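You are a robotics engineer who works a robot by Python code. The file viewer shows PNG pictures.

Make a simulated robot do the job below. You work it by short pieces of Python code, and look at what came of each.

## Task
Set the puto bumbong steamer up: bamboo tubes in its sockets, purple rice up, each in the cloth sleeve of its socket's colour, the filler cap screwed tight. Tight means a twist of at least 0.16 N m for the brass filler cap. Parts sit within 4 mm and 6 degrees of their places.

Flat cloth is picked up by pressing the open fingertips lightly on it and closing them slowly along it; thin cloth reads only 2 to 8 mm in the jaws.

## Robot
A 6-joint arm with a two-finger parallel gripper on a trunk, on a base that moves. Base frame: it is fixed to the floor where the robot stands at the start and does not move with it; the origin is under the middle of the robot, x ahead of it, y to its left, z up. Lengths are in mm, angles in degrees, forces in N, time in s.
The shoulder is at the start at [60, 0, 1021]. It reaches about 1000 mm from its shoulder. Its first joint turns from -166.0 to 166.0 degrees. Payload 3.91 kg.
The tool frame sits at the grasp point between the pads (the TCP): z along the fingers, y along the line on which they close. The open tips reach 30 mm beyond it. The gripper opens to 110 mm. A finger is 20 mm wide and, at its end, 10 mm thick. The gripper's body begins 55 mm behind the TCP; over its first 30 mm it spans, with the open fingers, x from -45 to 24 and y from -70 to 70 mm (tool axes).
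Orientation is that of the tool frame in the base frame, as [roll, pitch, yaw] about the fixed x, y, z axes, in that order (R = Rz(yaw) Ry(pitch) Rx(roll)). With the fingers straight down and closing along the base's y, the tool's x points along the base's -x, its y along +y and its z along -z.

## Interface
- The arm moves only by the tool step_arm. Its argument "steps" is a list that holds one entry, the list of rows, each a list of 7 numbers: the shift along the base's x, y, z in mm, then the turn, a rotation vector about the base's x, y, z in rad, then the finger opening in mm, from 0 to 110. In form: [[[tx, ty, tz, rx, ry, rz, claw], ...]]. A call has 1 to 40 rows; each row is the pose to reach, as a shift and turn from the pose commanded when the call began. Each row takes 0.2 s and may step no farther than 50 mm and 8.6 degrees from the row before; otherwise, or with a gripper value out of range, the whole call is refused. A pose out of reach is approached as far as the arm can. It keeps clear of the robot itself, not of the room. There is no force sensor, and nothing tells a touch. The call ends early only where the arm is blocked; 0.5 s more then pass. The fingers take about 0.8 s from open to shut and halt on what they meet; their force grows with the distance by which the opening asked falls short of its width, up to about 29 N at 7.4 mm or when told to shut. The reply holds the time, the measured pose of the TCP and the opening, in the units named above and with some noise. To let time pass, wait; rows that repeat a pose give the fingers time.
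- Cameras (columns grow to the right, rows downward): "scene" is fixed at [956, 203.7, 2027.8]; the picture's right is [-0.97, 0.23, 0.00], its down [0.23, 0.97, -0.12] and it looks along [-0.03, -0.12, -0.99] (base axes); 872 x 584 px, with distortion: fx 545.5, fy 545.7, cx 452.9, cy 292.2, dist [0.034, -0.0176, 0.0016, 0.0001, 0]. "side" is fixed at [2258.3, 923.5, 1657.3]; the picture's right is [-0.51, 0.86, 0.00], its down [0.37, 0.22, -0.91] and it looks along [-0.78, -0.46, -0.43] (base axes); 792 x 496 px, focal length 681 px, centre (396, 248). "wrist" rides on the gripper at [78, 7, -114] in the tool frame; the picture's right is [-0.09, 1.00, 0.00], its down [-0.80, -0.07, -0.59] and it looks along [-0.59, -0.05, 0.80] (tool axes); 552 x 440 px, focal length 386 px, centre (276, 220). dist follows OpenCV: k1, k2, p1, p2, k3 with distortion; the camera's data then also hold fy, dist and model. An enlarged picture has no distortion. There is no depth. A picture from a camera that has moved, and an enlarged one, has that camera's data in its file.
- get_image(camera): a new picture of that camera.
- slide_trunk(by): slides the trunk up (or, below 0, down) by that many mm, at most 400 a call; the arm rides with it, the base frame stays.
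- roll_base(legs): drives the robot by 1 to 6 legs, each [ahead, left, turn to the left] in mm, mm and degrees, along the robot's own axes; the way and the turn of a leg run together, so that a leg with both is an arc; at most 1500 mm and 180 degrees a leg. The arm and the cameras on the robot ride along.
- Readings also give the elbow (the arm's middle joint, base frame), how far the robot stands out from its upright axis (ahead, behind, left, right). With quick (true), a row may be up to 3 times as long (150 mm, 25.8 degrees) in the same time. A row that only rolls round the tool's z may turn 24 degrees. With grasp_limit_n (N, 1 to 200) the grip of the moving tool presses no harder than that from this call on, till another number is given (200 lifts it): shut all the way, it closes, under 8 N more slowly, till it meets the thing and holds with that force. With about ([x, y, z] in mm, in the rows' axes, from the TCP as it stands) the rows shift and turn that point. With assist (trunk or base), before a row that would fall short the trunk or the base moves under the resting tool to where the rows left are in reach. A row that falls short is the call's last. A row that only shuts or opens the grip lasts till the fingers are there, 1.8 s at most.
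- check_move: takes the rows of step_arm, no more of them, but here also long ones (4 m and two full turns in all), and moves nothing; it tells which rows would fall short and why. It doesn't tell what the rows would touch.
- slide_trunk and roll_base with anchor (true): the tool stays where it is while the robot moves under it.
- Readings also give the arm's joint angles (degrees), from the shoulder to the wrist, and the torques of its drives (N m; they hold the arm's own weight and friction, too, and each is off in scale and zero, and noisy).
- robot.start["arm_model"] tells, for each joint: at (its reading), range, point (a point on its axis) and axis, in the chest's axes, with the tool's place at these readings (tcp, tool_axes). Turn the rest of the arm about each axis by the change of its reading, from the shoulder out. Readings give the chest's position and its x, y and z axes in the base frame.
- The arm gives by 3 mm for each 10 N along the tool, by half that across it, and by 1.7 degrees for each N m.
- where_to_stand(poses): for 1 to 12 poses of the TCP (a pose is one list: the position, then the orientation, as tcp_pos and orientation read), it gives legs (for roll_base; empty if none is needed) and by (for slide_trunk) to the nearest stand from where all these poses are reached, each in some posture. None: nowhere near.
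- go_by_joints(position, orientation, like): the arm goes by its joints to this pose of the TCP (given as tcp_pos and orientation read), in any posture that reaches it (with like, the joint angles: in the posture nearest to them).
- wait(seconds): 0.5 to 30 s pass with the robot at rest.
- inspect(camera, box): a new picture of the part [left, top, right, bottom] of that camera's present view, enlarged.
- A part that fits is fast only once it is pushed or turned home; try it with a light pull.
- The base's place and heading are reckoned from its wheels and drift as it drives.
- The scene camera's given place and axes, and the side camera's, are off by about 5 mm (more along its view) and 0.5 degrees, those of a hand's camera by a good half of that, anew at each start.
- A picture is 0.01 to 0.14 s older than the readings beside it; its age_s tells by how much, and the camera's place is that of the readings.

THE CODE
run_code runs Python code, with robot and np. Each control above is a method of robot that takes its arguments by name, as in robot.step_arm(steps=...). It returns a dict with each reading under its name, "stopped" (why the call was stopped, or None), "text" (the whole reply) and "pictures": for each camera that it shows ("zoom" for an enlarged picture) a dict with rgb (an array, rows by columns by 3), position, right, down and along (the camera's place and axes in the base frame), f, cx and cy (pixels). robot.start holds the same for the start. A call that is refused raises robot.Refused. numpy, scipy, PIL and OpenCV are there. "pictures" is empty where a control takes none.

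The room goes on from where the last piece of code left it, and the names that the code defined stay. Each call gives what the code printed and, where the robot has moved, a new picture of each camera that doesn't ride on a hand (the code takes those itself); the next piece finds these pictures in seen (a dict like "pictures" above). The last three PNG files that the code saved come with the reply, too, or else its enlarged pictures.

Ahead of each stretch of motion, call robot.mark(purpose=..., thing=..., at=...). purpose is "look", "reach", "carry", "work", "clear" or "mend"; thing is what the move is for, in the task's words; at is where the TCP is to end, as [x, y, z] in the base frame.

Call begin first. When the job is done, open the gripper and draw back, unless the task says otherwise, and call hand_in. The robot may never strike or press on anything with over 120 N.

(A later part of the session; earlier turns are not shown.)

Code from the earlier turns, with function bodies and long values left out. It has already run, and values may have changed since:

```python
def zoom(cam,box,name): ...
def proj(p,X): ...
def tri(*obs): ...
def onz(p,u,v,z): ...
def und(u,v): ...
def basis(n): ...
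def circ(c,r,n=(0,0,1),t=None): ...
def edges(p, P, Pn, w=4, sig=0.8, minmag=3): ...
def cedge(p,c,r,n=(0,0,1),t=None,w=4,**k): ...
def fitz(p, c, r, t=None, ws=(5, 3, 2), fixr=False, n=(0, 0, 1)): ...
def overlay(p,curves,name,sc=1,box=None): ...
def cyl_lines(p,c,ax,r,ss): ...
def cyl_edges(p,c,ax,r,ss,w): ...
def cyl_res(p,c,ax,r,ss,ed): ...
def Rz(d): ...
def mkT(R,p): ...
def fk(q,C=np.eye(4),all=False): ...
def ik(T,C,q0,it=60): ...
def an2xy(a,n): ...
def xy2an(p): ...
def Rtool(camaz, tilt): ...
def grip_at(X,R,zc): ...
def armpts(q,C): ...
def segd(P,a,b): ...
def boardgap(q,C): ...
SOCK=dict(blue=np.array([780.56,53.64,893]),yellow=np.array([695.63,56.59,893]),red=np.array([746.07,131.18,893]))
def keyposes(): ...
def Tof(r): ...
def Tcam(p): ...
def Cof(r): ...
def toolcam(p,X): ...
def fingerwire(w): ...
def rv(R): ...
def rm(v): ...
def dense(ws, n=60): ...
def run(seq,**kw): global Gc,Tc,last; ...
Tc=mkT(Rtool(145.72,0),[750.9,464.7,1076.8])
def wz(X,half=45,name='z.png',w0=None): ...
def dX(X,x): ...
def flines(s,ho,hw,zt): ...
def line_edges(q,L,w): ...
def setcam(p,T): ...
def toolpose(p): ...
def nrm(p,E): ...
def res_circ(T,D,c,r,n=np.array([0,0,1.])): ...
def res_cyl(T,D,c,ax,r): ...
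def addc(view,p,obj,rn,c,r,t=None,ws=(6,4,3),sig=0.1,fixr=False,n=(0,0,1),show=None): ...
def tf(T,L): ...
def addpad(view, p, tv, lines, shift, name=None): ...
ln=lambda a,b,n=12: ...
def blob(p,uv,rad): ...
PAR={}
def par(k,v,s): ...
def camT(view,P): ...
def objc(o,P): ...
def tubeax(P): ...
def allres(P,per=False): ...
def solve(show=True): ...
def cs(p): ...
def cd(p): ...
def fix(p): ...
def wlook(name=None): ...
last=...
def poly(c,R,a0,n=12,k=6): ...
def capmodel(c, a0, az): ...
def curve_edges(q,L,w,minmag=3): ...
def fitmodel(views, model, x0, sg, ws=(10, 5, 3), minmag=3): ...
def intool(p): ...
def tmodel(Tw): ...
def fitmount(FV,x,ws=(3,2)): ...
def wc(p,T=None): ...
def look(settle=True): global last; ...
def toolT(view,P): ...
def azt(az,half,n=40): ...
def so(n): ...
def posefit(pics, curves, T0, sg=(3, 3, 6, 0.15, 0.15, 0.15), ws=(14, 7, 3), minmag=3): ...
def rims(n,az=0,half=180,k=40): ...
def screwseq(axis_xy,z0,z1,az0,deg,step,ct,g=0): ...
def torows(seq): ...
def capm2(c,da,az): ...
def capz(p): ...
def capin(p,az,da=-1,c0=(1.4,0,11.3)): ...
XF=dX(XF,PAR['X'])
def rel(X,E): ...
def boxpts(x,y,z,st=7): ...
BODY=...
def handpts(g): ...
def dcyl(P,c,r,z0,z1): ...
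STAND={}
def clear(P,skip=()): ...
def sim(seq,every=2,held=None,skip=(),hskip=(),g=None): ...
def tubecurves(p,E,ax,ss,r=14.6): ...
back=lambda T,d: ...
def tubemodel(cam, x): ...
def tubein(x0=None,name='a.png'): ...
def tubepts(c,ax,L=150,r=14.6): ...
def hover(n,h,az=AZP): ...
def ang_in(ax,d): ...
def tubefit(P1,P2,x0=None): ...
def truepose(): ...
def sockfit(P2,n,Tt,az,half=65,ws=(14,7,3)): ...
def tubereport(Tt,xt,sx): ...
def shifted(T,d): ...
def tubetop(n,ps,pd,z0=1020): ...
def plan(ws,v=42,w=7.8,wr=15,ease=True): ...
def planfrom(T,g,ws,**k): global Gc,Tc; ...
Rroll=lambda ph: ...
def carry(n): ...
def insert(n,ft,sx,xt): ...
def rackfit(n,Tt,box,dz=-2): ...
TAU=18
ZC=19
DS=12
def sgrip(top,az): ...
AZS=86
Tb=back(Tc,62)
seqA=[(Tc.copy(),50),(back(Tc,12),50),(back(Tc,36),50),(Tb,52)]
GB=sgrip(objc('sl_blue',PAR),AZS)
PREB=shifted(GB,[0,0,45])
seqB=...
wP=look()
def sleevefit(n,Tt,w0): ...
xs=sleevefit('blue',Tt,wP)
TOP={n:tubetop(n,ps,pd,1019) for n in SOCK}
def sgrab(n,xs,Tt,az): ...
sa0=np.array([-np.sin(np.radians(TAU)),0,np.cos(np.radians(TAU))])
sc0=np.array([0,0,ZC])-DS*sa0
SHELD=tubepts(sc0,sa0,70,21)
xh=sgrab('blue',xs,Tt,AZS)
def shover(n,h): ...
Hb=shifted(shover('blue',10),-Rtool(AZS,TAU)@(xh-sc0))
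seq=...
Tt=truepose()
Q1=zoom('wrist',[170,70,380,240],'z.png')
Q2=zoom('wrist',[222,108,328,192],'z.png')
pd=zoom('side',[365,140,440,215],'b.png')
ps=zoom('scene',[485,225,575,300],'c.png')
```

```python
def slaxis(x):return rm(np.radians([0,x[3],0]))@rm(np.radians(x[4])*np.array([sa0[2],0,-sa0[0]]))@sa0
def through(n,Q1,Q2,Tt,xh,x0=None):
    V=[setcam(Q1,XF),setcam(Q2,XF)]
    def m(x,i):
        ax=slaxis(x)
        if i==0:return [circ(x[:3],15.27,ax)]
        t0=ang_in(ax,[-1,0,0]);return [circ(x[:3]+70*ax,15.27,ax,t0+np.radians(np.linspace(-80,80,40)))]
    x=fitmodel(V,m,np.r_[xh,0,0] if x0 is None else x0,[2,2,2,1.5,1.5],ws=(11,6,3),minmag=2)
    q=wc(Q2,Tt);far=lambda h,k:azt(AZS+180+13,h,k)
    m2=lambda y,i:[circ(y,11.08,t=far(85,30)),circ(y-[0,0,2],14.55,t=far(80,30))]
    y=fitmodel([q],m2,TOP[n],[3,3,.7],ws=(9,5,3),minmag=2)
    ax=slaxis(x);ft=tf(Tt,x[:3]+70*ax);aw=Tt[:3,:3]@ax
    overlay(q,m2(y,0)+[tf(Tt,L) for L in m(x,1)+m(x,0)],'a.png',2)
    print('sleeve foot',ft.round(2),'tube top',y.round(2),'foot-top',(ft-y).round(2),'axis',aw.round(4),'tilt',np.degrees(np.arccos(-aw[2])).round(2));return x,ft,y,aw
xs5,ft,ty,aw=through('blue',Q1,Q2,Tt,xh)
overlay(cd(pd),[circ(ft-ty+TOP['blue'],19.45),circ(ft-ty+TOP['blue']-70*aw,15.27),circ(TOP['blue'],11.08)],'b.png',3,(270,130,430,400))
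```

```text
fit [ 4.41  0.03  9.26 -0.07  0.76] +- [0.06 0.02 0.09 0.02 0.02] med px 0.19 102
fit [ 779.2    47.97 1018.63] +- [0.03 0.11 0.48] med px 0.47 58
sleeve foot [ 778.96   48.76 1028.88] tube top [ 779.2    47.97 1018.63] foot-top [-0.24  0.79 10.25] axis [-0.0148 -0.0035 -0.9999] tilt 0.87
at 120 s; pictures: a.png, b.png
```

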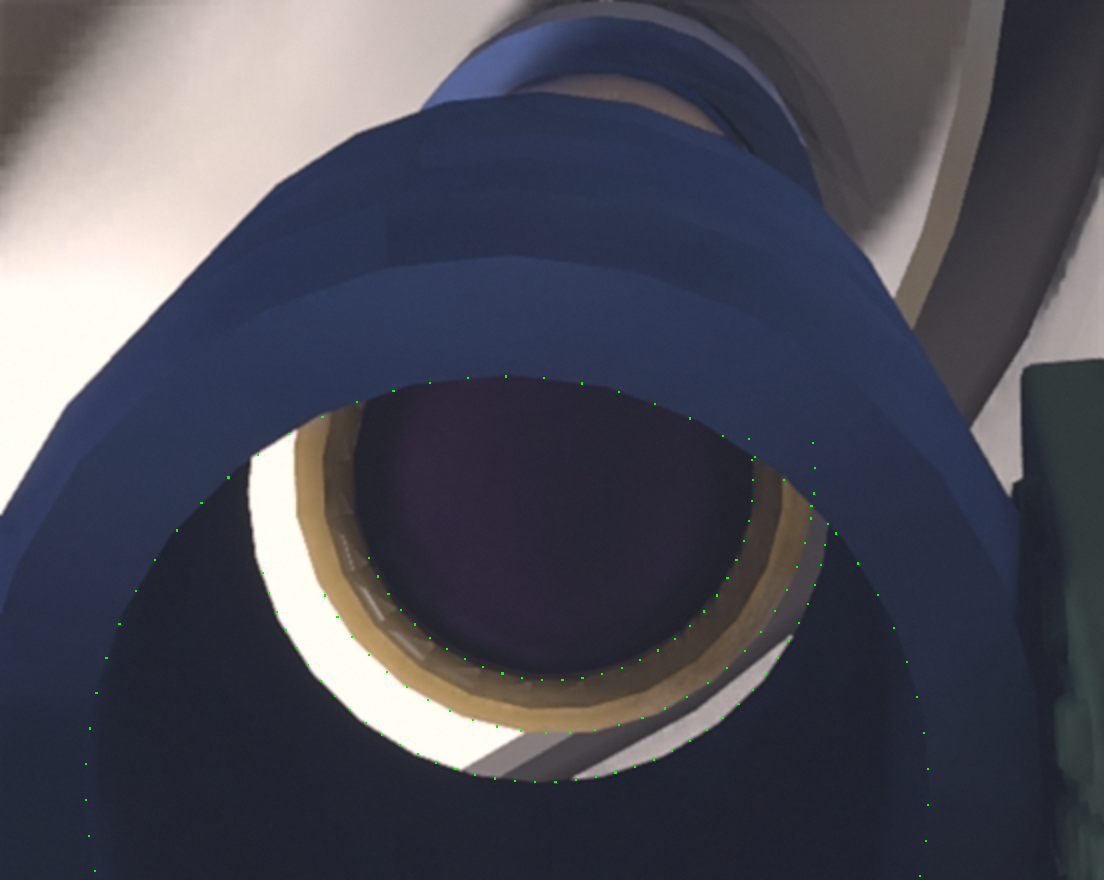

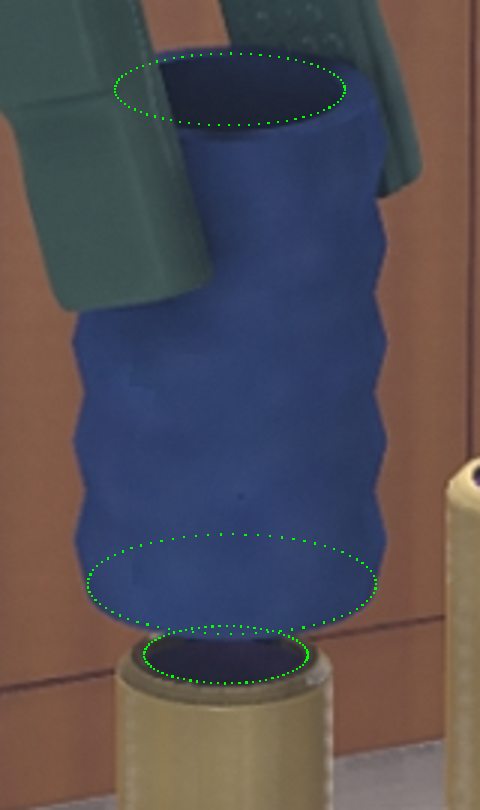

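```python
def thread(ft,ty,aw,xs5):
    global TS0,sgap
    Rc_=rm(np.cross(aw,[0,0,-1.]));sgap=(ft-ty)[2]
    TS0=mkT(Rc_@Tc[:3,:3],ft+Rc_@(Tc[:3,3]-ft)+np.r_[(ty-ft)[:2],0])
    z0=last['tcp_pos'][2]-Tc[2,3];tau0=np.array(last['joint torques'])
    r=run([(shifted(TS0,[0,0,-z]),0) for z in (sgap-6,sgap-2,sgap+2,sgap+6,sgap+10)])
    P=setcam(zoom('wrist',[170,70,380,240],'a.png'),XF);ax=slaxis(xs5)
    x=fitmodel([P],lambda x,i:[circ(x,15.27,ax)],xs5[:3],[3,3,3],ws=(10,5,3),minmag=2);slip=x-xs5[:3]
    dz=r['tcp_pos'][2]-Tc[2,3]-z0;dt=np.array(r['joint torques'])-tau0;print('slip',slip.round(2),'dz',round(dz,1),'dtau',dt.round(1))
    zoom('side',[365,140,460,235],'b.png')
    return not(dz>2.6 or np.linalg.norm(slip)>1 or dt[1]>3)
print(thread(ft,ty,aw,xs5))
```

```text
t 121.5 stopped None tcp [777.5, 40.3, 1087.1] err [-1.1 -0.6  1. ] [-0.04  0.17 -0.02] grip 40.1 
 q [-8.9, 26.2, 0.0, 76.5, 17.2, 83.7, 65.7] tau [1.18, -18.05, 0.53, -8.23, -0.46, 0.11, 0.06] chest [314.1, 273.0, 1021.3] []
fit [4.32 0.02 9.38] +- [0.06 0.02 0.09] med px 0.2 62
slip [-0.08 -0.01  0.12] dz 0.9 dtau [ 0.2  0.1  0.3  0.3  0.  -0.1 -0. ]
True
at 122 s; pictures: scene, side, a.png, b.png
```

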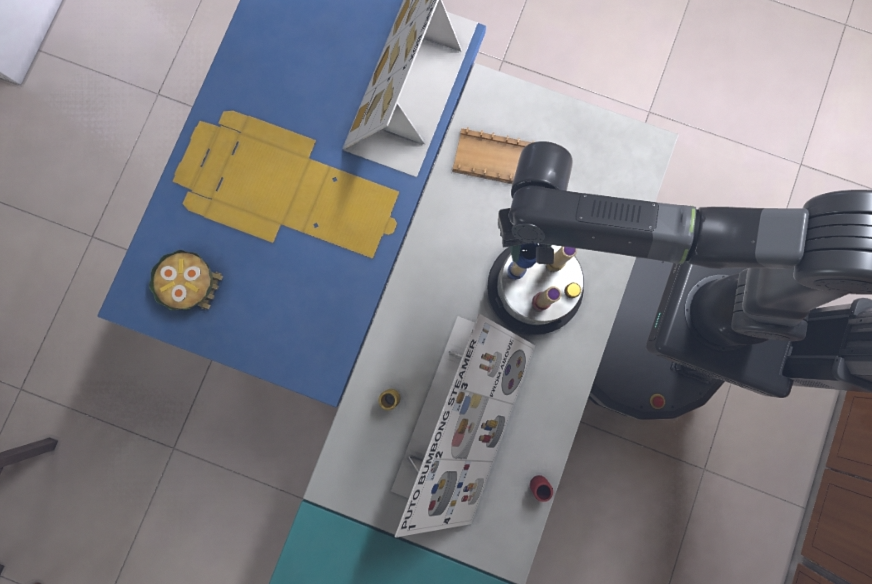

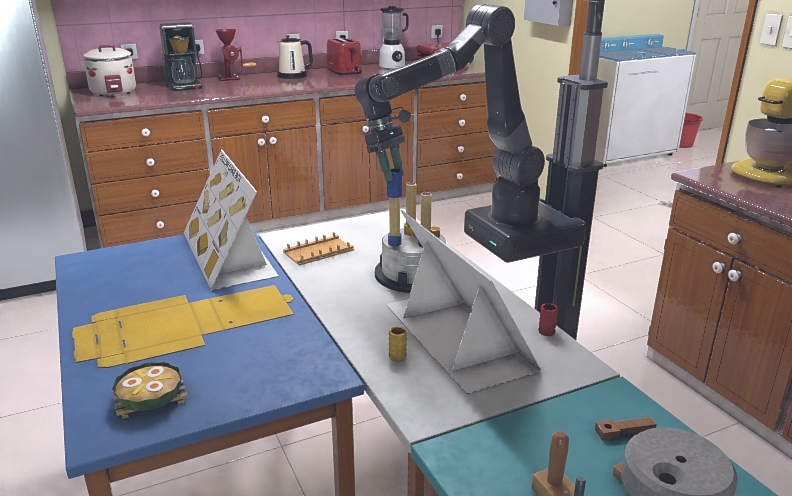

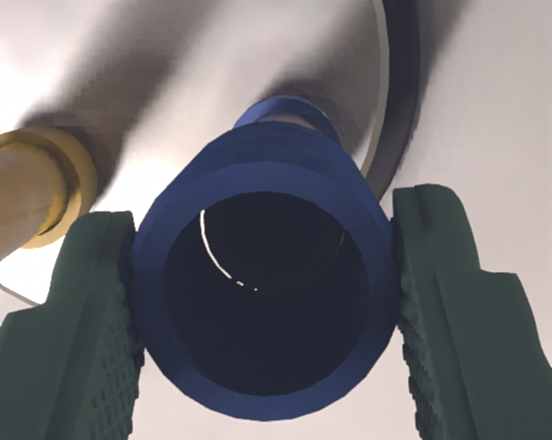

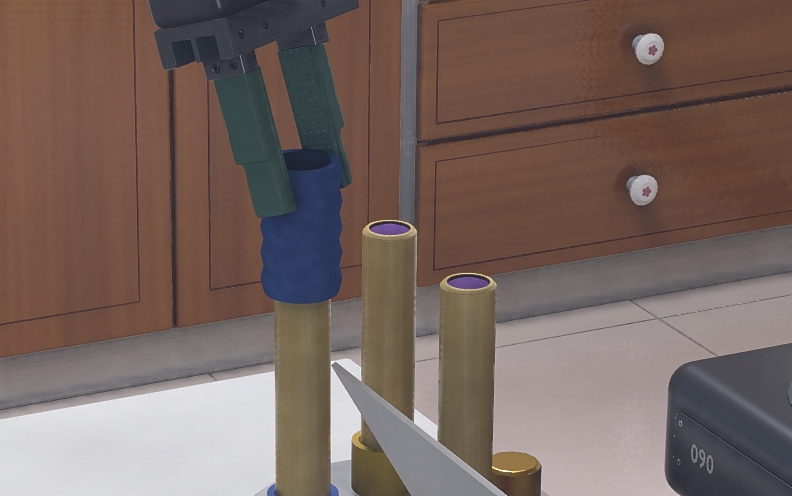

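```python
r=run([(shifted(TS0,[0,0,-sgap-z]),0) for z in (22,38,56,74,92,107)])
P=setcam(zoom('wrist',[150,50,400,270],'a.png'),XF)
pd=zoom('side',[355,150,460,255],'b.png')
```

```text
t 123.1 stopped None tcp [778.2, 39.3, 989.3] err [-0.4 -1.6  0.2] [-0.05  0.08 -0.05] grip 40.1 
 q [-8.8, 32.8, 0.0, 83.9, 18.3, 70.4, 61.2] tau [0.95, -20.37, 0.36, -7.03, -0.81, 0.16, 0.19] chest [314.3, 273.0, 1021.4] []
at 123 s; pictures: scene, side, a.png, b.png
```

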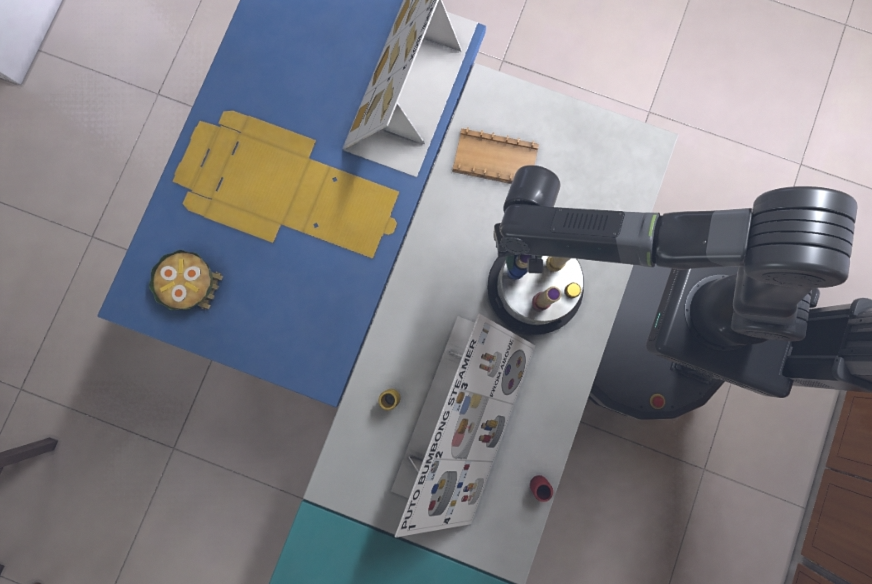

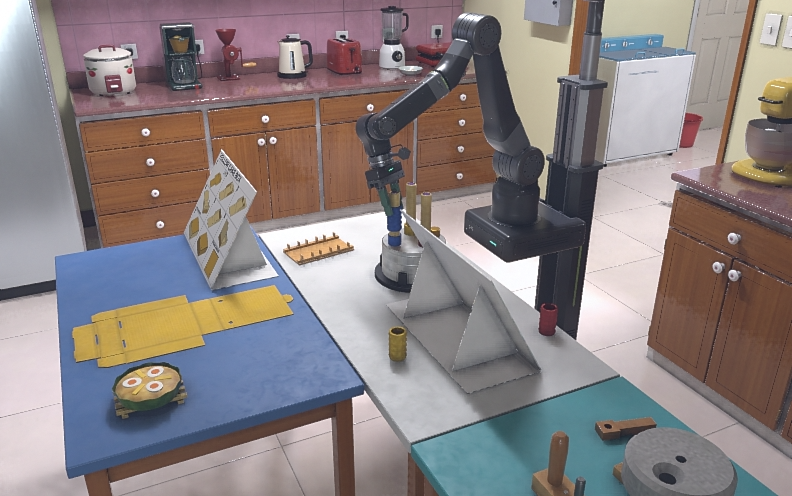

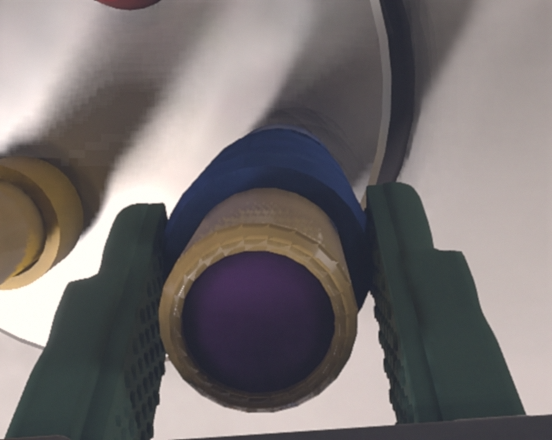

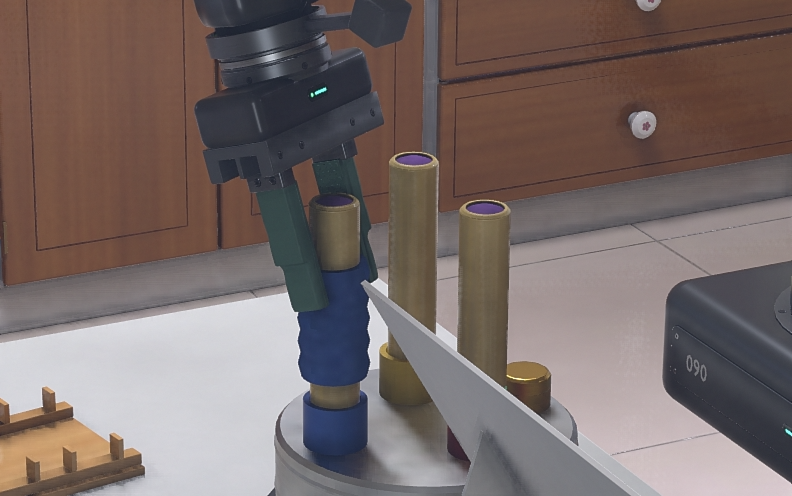

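```python
r=run([(shifted(TS0,[0,0,-sgap-z]),0) for z in (115,120.5,123.5)])
pd=zoom('side',[355,170,460,265],'b.png')
STAND['blue']=2
def leave(next_top,az):
    up=shifted(Tc,[0,0,85])
    A=[(Tc.copy(),56),(shifted(Tc,[0,0,15]),56),(shifted(Tc,[0,0,48]),56),(up,58)]
    return A,up
seqA,up=leave(None,None)
GR=sgrip(objc('sl_red',PAR),AZS);PRER=shifted(GR,[0,0,45])
seqB=planfrom(up,58,[(mkT(Rtool(AZS,TAU),[778,105,1078]),60),(mkT(Rtool(AZS,TAU),[778,280,1050]),60),(mkT(Rtool(AZS,TAU),[822,475,950]),60),(PRER,60)])
q=sim(seqA+seqB+[(GR,58)],1,skip=('sl_red','sleeved_blue'))
```

```text
t 124.0 stopped None tcp [777.0, 40.7, 974.0] err [-1.6 -0.2  1.4] [-0.26 -0.   -0.08] grip 40.1 
 q [-8.9, 33.9, 0.0, 84.9, 18.4, 68.2, 60.6] tau [1.99, -17.16, 0.43, -5.83, -0.66, -0.07, 0.07] chest [313.9, 273.2, 1021.5] []
0 [779.  41. 973.] 56 [-9. 34. 85. 19. 68. 60.] dq 0 e 0.0 arm-board [207, 207] body ('tube_blue', 7) fing ('tube_blue', 11) held 
1 [779.  41. 988.] 56 [-9. 33. 84. 18. 70. 61.] dq 2 e 0.0 arm-board [219, 219] body ('tube_blue', 22) fing ('tube_blue', 11) held 
2 [ 779.   41. 1021.] 56 [-9. 30. 82. 18. 74. 63.] dq 4 e 0.0 arm-board [247, 247] body ('tube_blue', 53) fing ('tube_blue', 11) held 
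3 [ 779.   41. 1058.] 58 [-9. 28. 79. 18. 79. 64.] dq 5 e 0.0 arm-board [279, 279] body ('tube_yellow', 88) fing ('tube_blue', 15) held 
4 [ 778.   59. 1066.] 59 [-11.  26.  80.  18.  80.  67.] dq 2 e 0.0 arm-board [281, 281] body ('tube_blue', 90) fing ('tube_blue', 19) held 
5 [ 778.   96. 1077.] 60 [-16.  24.  82.  18.  80.  71.] dq 5 e 0.0 arm-board [284, 284] body ('tube_blue', 95) fing ('tube_red', 28) held 
6 [ 778.  136. 1077.] 60 [-20.  22.  84.  18.  78.  76.] dq 5 e 0.0 arm-board [282, 278] body ('tube_blue', 94) fing ('tube_red', 24) held 
7 [ 778.  175. 1072.] 60 [-25.  20.  87.  19.  75.  80.] dq 5 e 0.0 arm-board [282, 268] body ('tube_red', 89) fing ('tube_red', 40) held 
8 [ 778.  214. 1065.] 60 [-31.  20.  89.  19.  72.  84.] dq 5 e 0.0 arm-board [286, 262] body ('tube_red', 84) fing ('tube_red', 74) held 
9 [ 778.  252. 1057.] 60 [-36.  19.  91.  19.  69.  89.] dq 5 e 0.0 arm-board [292, 260] body ('tube_red', 90) fing ('tube_red', 107) held 
10 [ 778.  290. 1047.] 60 [-41.  20.  92.  19.  66.  93.] dq 5 e 0.0 arm-board [300, 263] body ('tube_red', 111) fing ('board', 122) held 
11 [ 782.  328. 1036.] 60 [-46.  21.  92.  19.  63.  98.] dq 5 e 0.0 arm-board [305, 264] body ('board', 136) fing ('board', 132) held 
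12 [ 789.  364. 1022.] 60 [-51.  24.  92.  19.  60. 102.] dq 5 e 0.0 arm-board [308, 264] body ('board', 142) fing ('board', 137) held 
13 [ 798.  399. 1005.] 60 [-55.  27.  90.  20.  57. 105.] dq 4 e 0.0 arm-board [308, 261] body ('board', 145) fing ('board', 140) held 
14 [808. 431. 986.] 60 [-58.  30.  88.  20.  54. 108.] dq 4 e 0.0 arm-board [307, 257] body ('board', 144) fing ('board', 139) held 
15 [818. 462. 963.] 60 [-61.  34.  86.  20.  51. 110.] dq 4 e 0.0 arm-board [303, 252] body ('board', 140) fing ('board', 136) held 
16 [826. 487. 934.] 60 [-63.  39.  85.  20.  48. 111.] dq 4 e 0.0 arm-board [296, 244] body ('board', 132) fing ('board', 128) held 
17 [832. 504. 899.] 60 [-65.  43.  83.  21.  45. 110.] dq 5 e 0.0 arm-board [282, 230] body ('sl_red', 117) fing ('table', 107) held 
18 [835. 511. 881.] 60 [-65.  46.  83.  22.  43. 110.] dq 2 e 0.0 arm-board [274, 222] body ('sl_red', 98) fing ('table', 88) held 
19 [835. 511. 836.] 58 [-65.  51.  83.  24.  39. 107.] dq 5 e 0.0 arm-board [250, 199] body ('sl_red', 55) fing ('table', 43) held
at 124 s; pictures: scene, side, b.png
```

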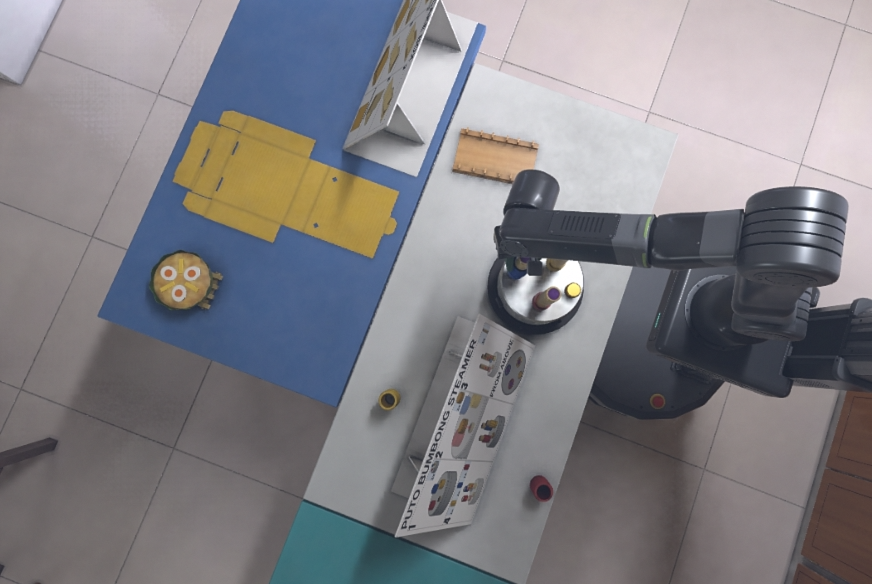

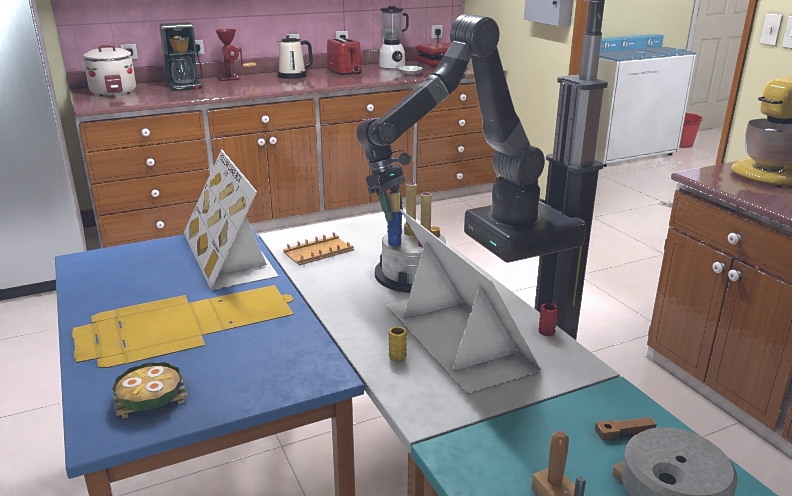

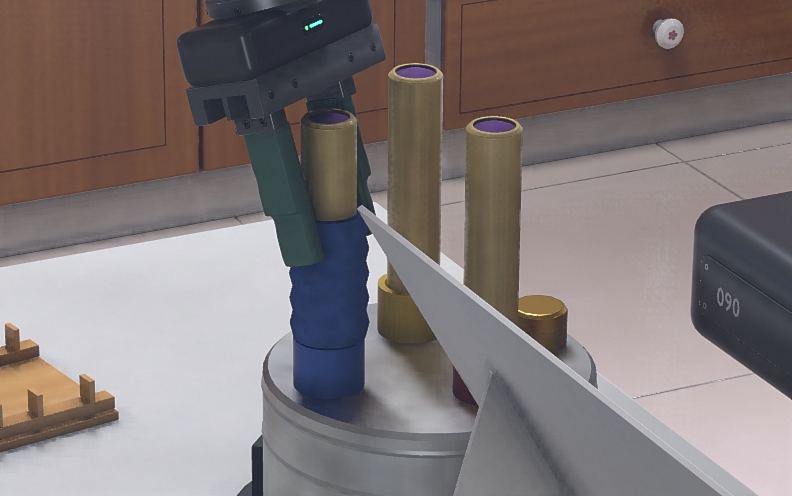

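```python
robot.mark(purpose='clear',thing='blue cloth sleeve',at=up[:3,3].round().tolist())
r=run(seqA)
robot.mark(purpose='reach',thing='red cloth sleeve',at=GR[:3,3].round().tolist())
r=run(seqB);wP=look();Tt=truepose();xs=sleevefit('red',Tt,wP)
ps=zoom('scene',[490,225,600,320],'c.png');pd=zoom('side',[365,160,460,255],'b.png');TOP={n:tubetop(n,ps,pd,1019) for n in SOCK}
```

```text
t 125.9 stopped None tcp [777.2, 40.3, 1056.8] err [-1.4 -0.6 -0.8] [-0.24  0.19 -0.12] grip 58.3 
 q [-9.0, 27.9, 0.0, 79.2, 17.3, 79.5, 64.5] tau [0.85, -18.38, 0.33, -8.02, -0.38, 0.19, 0.04] chest [314.1, 273.0, 1021.3] []
t 130.0 stopped None tcp [834.1, 508.4, 878.1] err [-1.1 -2.4 -2.9] [-0.1   0.01 -0.2 ] grip 60.1 
 q [-64.9, 45.3, 0.0, 83.4, 21.8, 42.8, 109.9] tau [0.91, -23.94, 0.34, -5.97, -0.27, 0.0, 0.08] chest [313.3, 274.2, 1019.8] []
cam-tool vs cmd [-1.3 -1.  -0.9] [-0.1   0.02 -0.38] read vs cmd [-1.2 -2.2 -2.9] [-0.1   0.01 -0.2 ] grip 60.1
fit [837.53 518.28 830.91] +- [0.01 0.02 0.11] med px 0.18 75
red [837.53 518.28 830.91] vs expected [1.97 1.58 0.97]
fit [ 780.38   48.74 1018.86] +- [0.04 0.03 0.06] med px 0.3 147
blue top [ 780.38   48.74 1018.86] vs socket [ -0.76  -0.19 121.94]
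fit [ 695.27   52.25 1018.85] +- [0.05 0.04 0.06] med px 0.37 147
yellow top [ 695.27   52.25 1018.85] vs socket [ -1.04   0.2  121.93]
fit [ 745.43  126.48 1018.82] +- [0.03 0.03 0.06] med px 0.27 147
red top [ 745.43  126.48 1018.82] vs socket [ -1.31  -0.05 121.9 ]
at 131 s; pictures: scene, side, a.png, c.png, b.png
```

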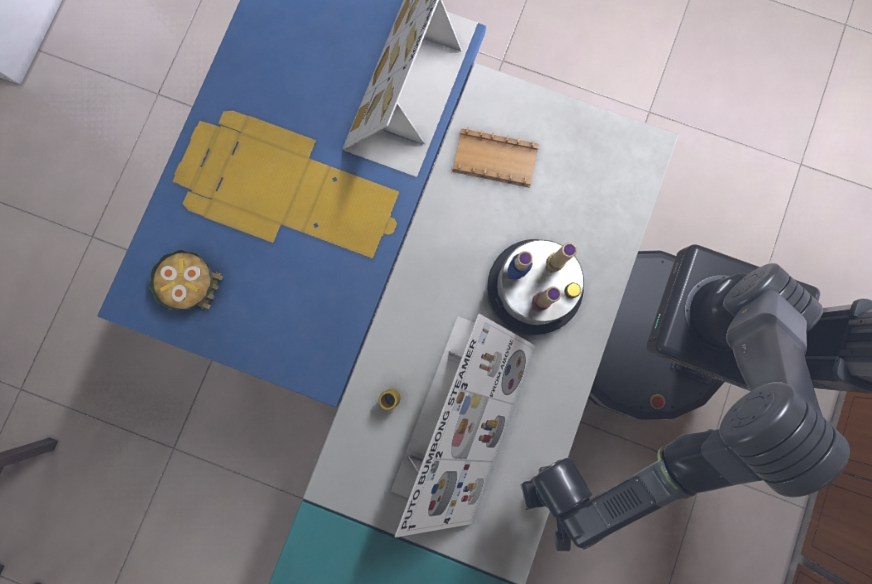

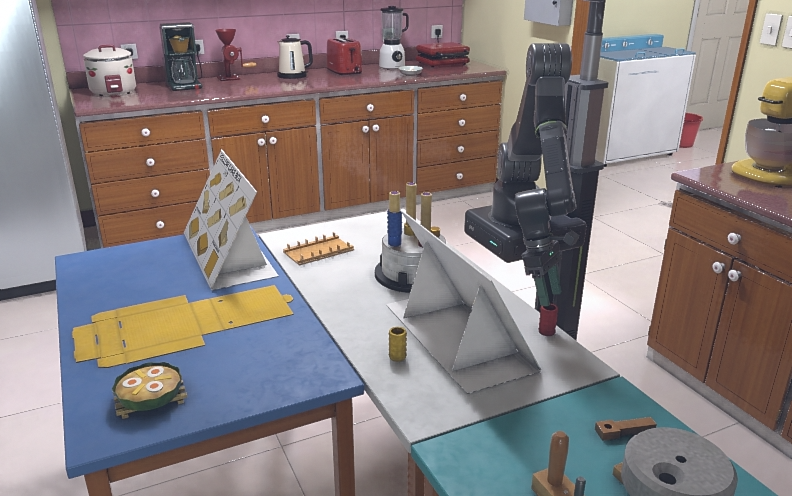

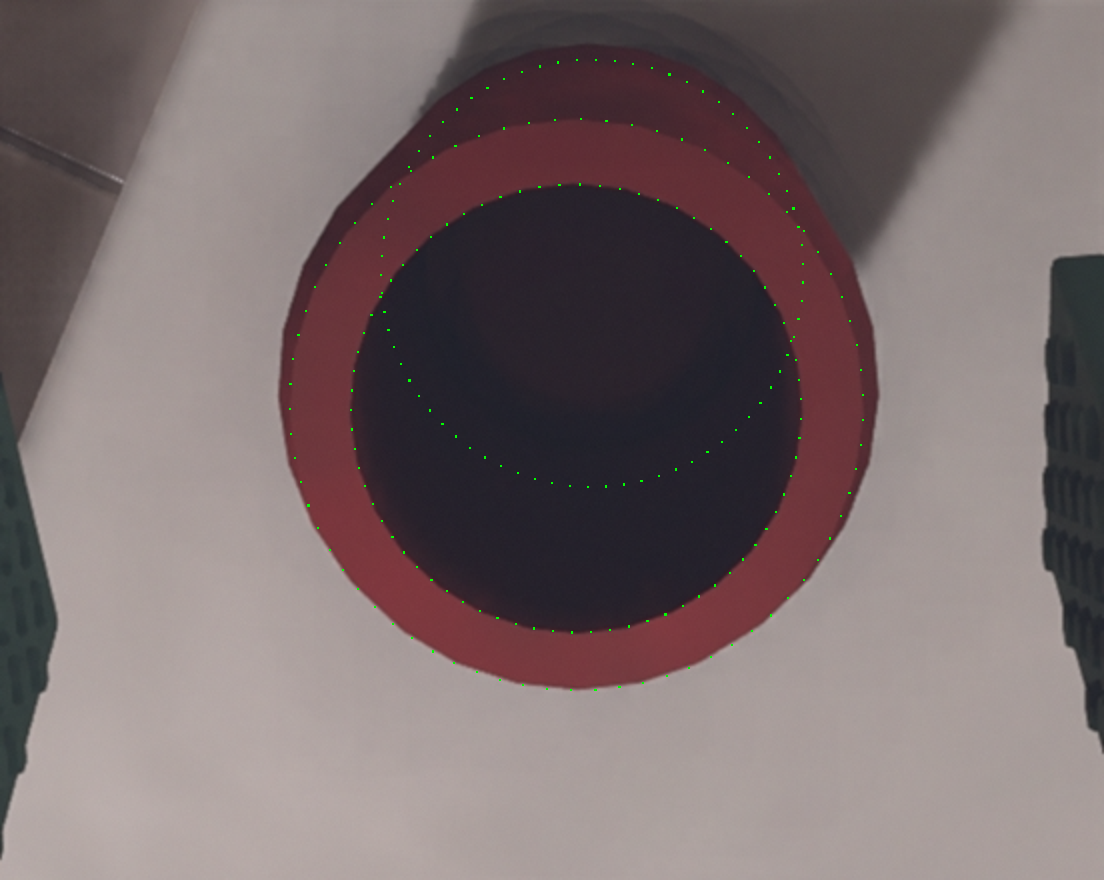

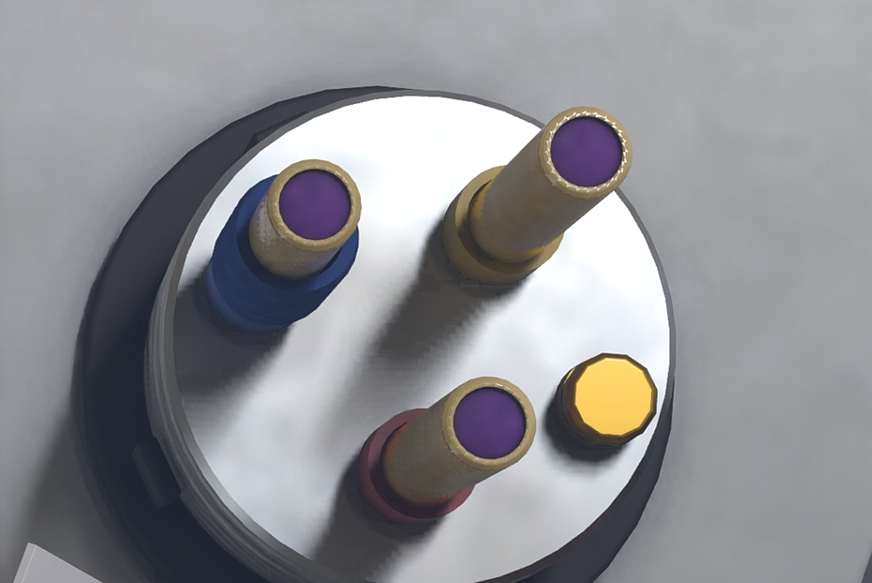

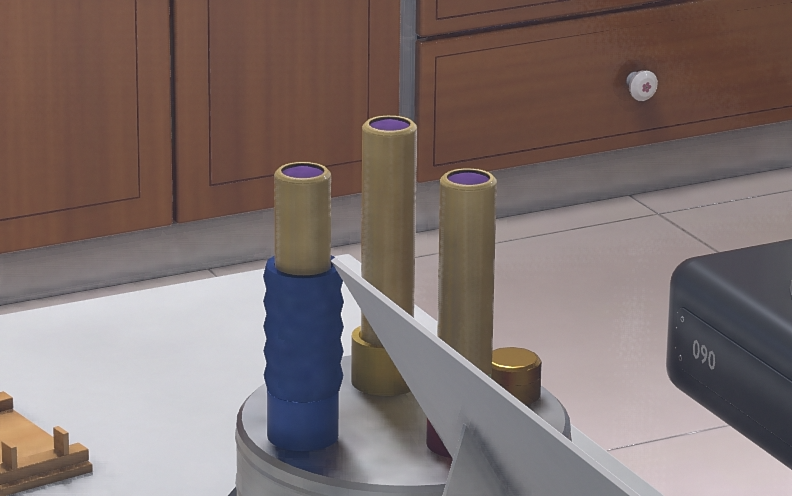

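```python
xh=sgrab('red',xs,Tt,AZS);ONTABLE=['yellow']
assert 37<last['grip_width']<43 and np.linalg.norm(xh-sc0)<3.5
Hr=shifted(shover('red',10),-Rtool(AZS,TAU)@(xh-sc0))
seq=plan([(shifted(Tc,[0,0,45]),0),(mkT(Rtool(AZS,TAU),[790,380,1030]),0),(mkT(Rtool(AZS,TAU),[755,230,1118]),0),(shifted(Hr,[1,25,12]),0),(Hr,0)])
cl=[min(clear(tf(T,SHELD))[1],clear(tf(T,BODY))[1]) for T,g in seq];print(cl);assert min(cl)>6
robot.mark(purpose='carry',thing='red cloth sleeve',at=sgrip(so('red')+[0,0,70],AZS)[:3,3].round().tolist())
r=run(seq);wQ=look();Tt=truepose()
Q1=zoom('wrist',[170,70,380,240],'z.png');Q2=zoom('wrist',[222,108,328,192],'z.png')
xs5,ft,ty,aw=through('red',Q1,Q2,Tt,xh)
pd=zoom('side',[385,140,460,215],'b.png')
overlay(cd(pd),[circ(ft-ty+TOP['red'],19.45),circ(ft-ty+TOP['red']-70*aw,15.27),circ(TOP['red'],11.08)],'b.png',2,(300,100,520,420))
```

```text
t 132.7 stopped None tcp [836.0, 510.2, 837.0] err [-1.1 -2.2  0. ] [-0.08  0.3   0.  ] grip 41.0 
 q [-64.8, 50.3, 0.0, 82.7, 24.0, 39.4, 106.5] tau [0.96, -24.93, 0.33, -5.55, -0.27, 0.01, 0.1] chest [313.4, 274.3, 1019.8] []
cam-tool vs cmd [-2.  -1.2 -0.9] [-0.14  0.49 -0.08] read vs cmd [-1.1 -2.2  0. ] [-0.08  0.3   0.  ] grip 41.0
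fit [ 3.02 -0.21  7.79] +- [0.05 0.02 0.09] med px 0.16 67
top in tool [ 3.02 -0.21  7.79] vs plan [-0.69 -0.21  0.2 ]
[19, 59, 93, 122, 133, 137, 141, 144, 147, 134, 100, 63, 29, 18, 10]
t 136.5 stopped None tcp [744.4, 120.1, 1105.5] err [-0.9 -1.1  0.2] [0.02 0.28 0.29] grip 41.0 
 q [-17.0, 17.2, 0.0, 85.2, 17.6, 82.6, 73.4] tau [0.72, -14.52, 0.55, -8.71, -0.4, 0.24, 0.12] chest [313.5, 272.7, 1020.7] []
cam-tool vs cmd [-0.8 -1.4  0.4] [0.01 0.34 0.21] read vs cmd [-0.9 -1.1  0.2] [0.02 0.28 0.29] grip 41.0
fit [ 3.09 -0.19  7.65 -0.08 -0.38] +- [0.06 0.02 0.09 0.02 0.02] med px 0.21 101
fit [ 746.48  129.7  1033.9 ] +- [0.04 0.16 0.77] med px 0.76 35
sleeve foot [ 745.46  126.39 1028.97] tube top [ 746.48  129.7  1033.9 ] foot-top [-1.02 -3.31 -4.92] axis [ 0.001  -0.0016 -1.    ] tilt 0.11
at 137 s; pictures: scene, side, z.png, a.png, b.png
```

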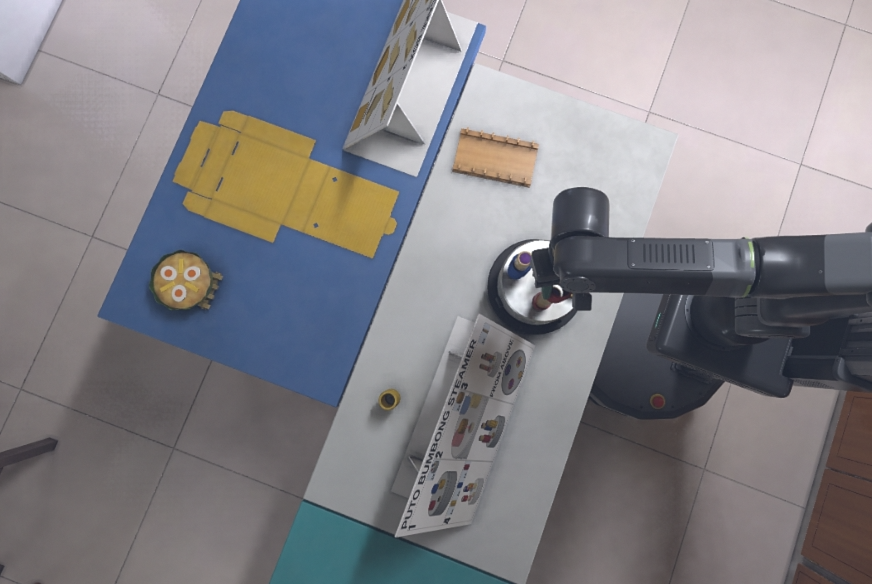

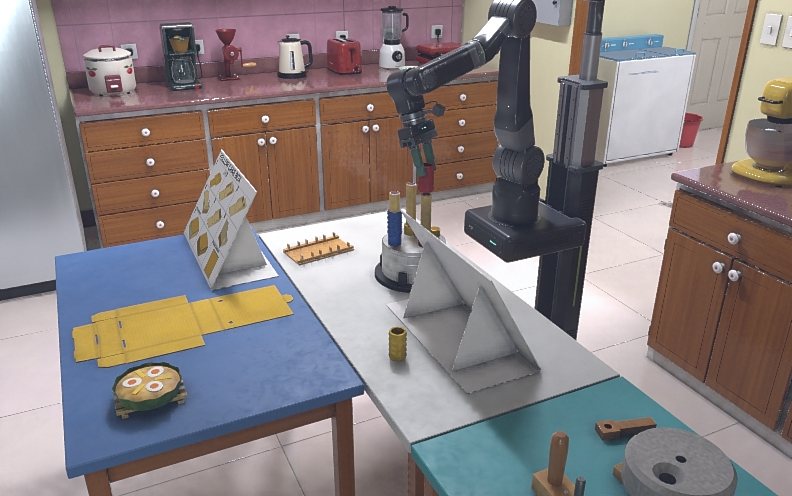

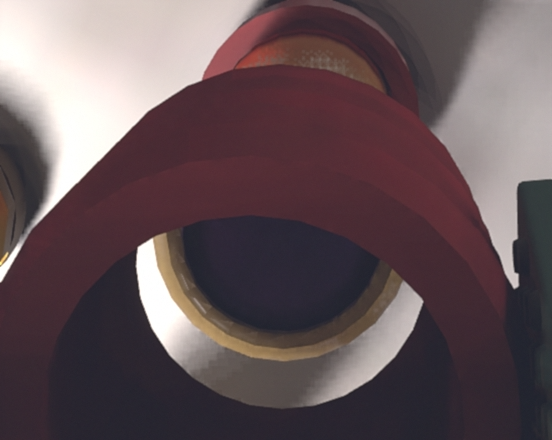

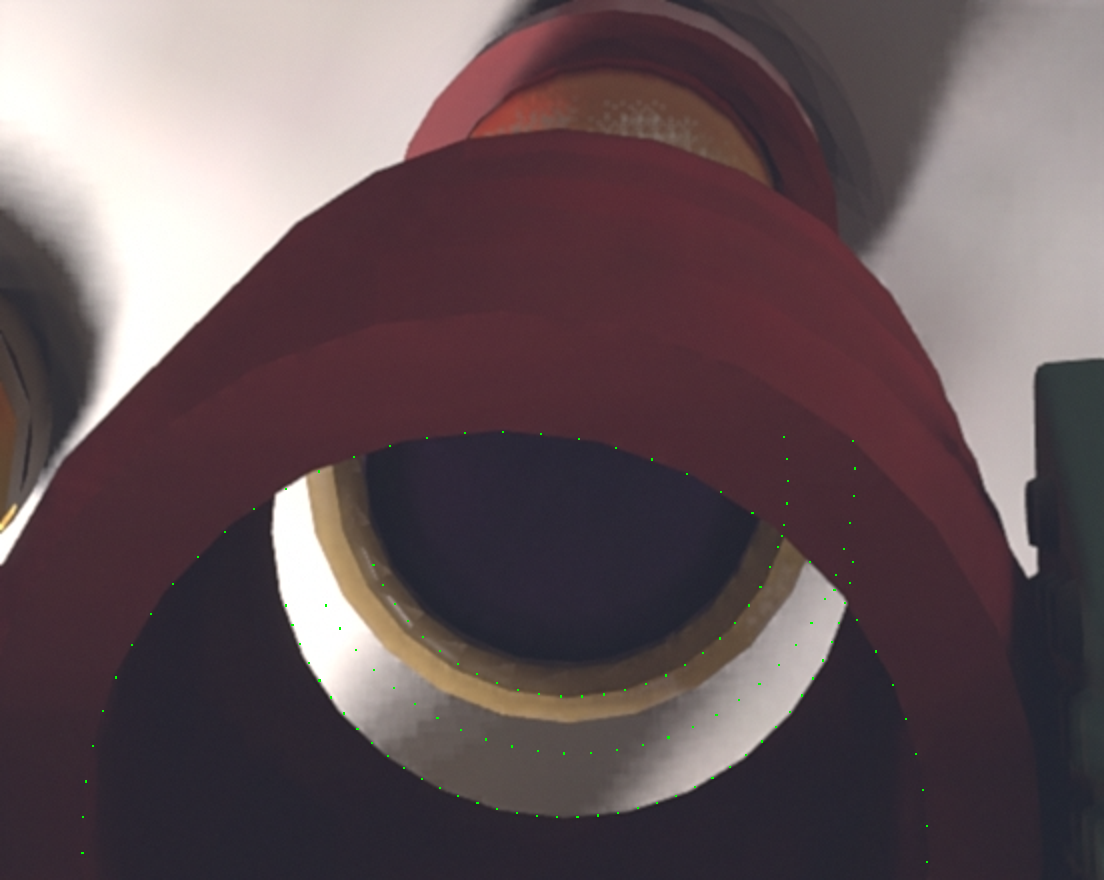

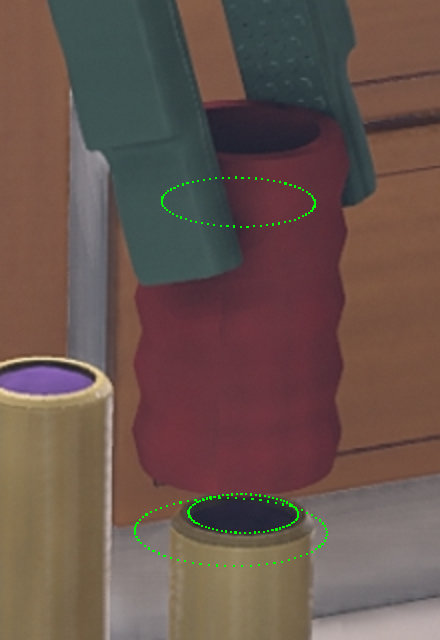

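```python
def through(n,Q1,Q2,Tt,xh,az=None,x0=None):
    az=AZS if az is None else az
    V=[setcam(Q1,XF),setcam(Q2,XF)]
    def m(x,i):
        ax=slaxis(x)
        if i==0:return [circ(x[:3],15.27,ax)]
        t0=ang_in(ax,[-1,0,0]);return [circ(x[:3]+70*ax,15.27,ax,t0+np.radians(np.linspace(-75,75,40)))]
    x=fitmodel(V,m,np.r_[xh,0,0] if x0 is None else x0,[2,2,2,1.5,1.5],ws=(11,6,3),minmag=2)
    q=wc(Q2,Tt);far=lambda h,k:azt(az+180-10,h,k);z=TOP[n][2]
    m2=lambda y,i:[circ([y[0],y[1],z],11.08,t=far(62,30)),circ([y[0],y[1],z-2],14.55,t=far(62,30))]
    best=[]
    for dx in np.arange(-3,3.1,.5):
        for dy in np.arange(-3,3.1,.5):
            y=TOP[n][:2]+[dx,dy];best.append((sum(curve_edges(q,L,2.5,2)[2].sum() for L in m2(y,0)),dx,dy))
    best.sort(reverse=True);print(best[:3])
    y=fitmodel([q],m2,TOP[n][:2]+best[0][1:],[3,3],ws=(4,3),minmag=2);y=np.r_[y,z]
    ax=slaxis(x);ft=tf(Tt,x[:3]+70*ax);aw=Tt[:3,:3]@ax
    overlay(q,m2(y,0)+[tf(Tt,L) for L in m(x,1)+m(x,0)],'a.png',2)
    print('sleeve foot',ft.round(2),'tube top',y.round(2),'foot-top',(ft-y).round(2),'axis',aw.round(4),'tilt',np.degrees(np.arccos(-aw[2])).round(2));return x,ft,y,aw
xs5,ft,ty,aw=through('red',Q1,Q2,Tt,xh)
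overlay(cd(pd),[circ(ft-ty+TOP['red'],19.45),circ(ft-ty+TOP['red']-70*aw,15.27),circ(TOP['red'],11.08)],'b.png',2,(300,100,520,420))
```

```text
fit [ 3.09 -0.2   7.66 -0.08 -0.39] +- [0.06 0.02 0.09 0.02 0.02] med px 0.21 102
[(np.int64(58), np.float64(0.0), np.float64(2.0)), (np.int64(34), np.float64(1.5), np.float64(-1.0)), (np.int64(34), np.float64(0.5), np.float64(0.0))]
fit [745.43 128.31] +- [0.02 0.01] med px 0.48 60
sleeve foot [ 745.46  126.39 1028.97] tube top [ 745.43  128.31 1018.82] foot-top [ 0.04 -1.93 10.15] axis [ 0.0012 -0.0016 -1.    ] tilt 0.11
at 137 s; pictures: a.png, b.png
```

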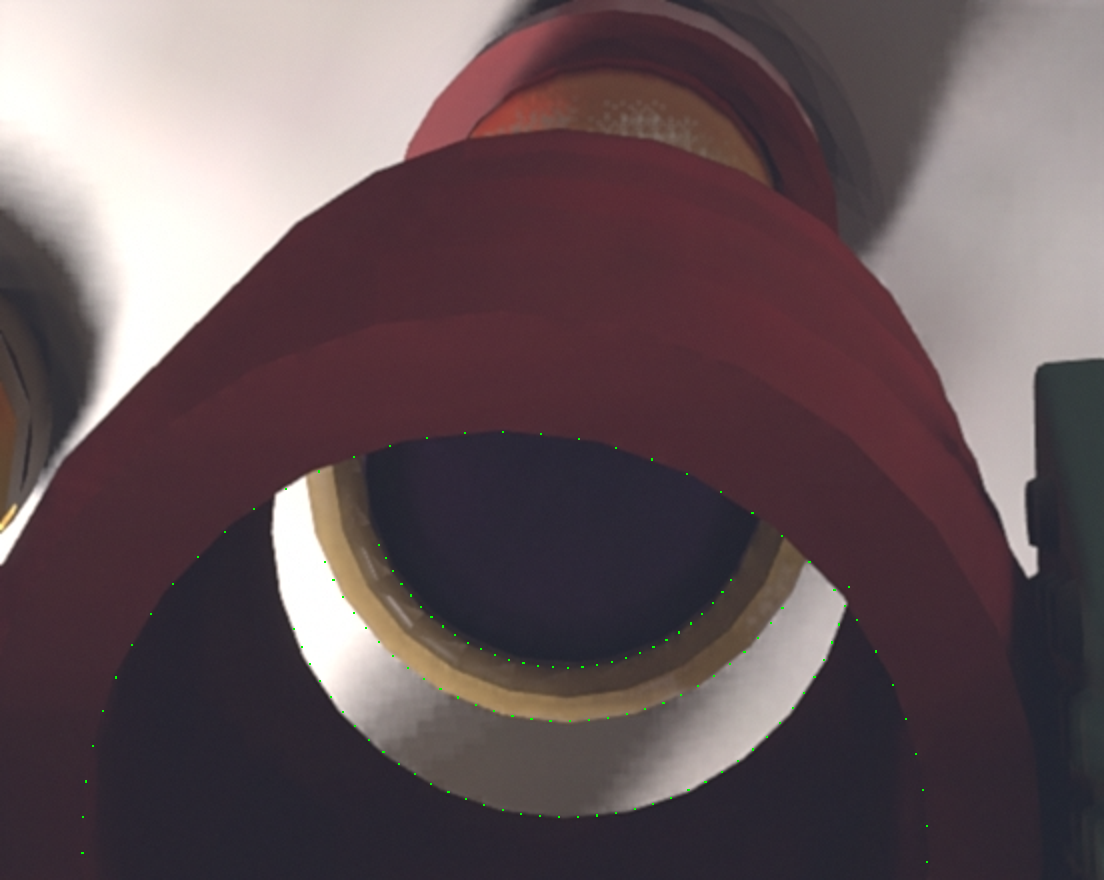

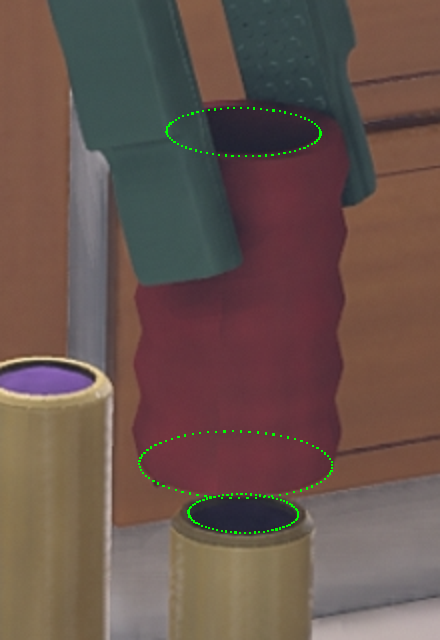

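```python
ok=thread(ft,ty,aw,xs5);Tend=shifted(TS0,[0,0,-sgap-123.3]);print(ok,clear(tf(Tend,BODY)),clear(tf(Tend,BODY),('tube_red',)))
if ok and clear(tf(Tend,BODY))[1]>=4:
    r=run([(shifted(TS0,[0,0,-sgap-z]),0) for z in (22,38,56,74,92,106,115,120.5,123.3)])
    pd=zoom('side',[365,160,470,260],'b.png');zoom('wrist',[150,50,400,270],'a.png')
```

```text
t 138.3 stopped None tcp [743.9, 122.0, 1085.1] err [-1.4 -1.  -0. ] [-0.07  0.22  0.29] grip 41.0 
 q [-17.4, 18.1, 0.0, 87.5, 17.8, 79.4, 72.8] tau [0.68, -14.67, 0.41, -8.66, -0.4, 0.27, 0.12] chest [313.6, 272.7, 1020.7] []
fit [ 3.01 -0.21  7.77] +- [0.06 0.02 0.09] med px 0.17 64
slip [-0.08 -0.02  0.11] dz -0.2 dtau [-0.2 -0.1  0.1  0.2  0.   0.1 -0. ]
True ('tube_red', 6) ('tube_blue', 11)
t 140.3 stopped None tcp [743.7, 122.7, 973.6] err [-1.6 -0.3  1.8] [0.03 0.21 0.29] grip 41.0 
 q [-17.1, 27.4, 0.0, 95.8, 19.8, 62.9, 66.6] tau [1.61, -14.56, 0.45, -5.7, -0.78, -0.14, 0.09] chest [313.6, 272.8, 1020.9] []
at 140 s; pictures: scene, side, b.png, a.png
```

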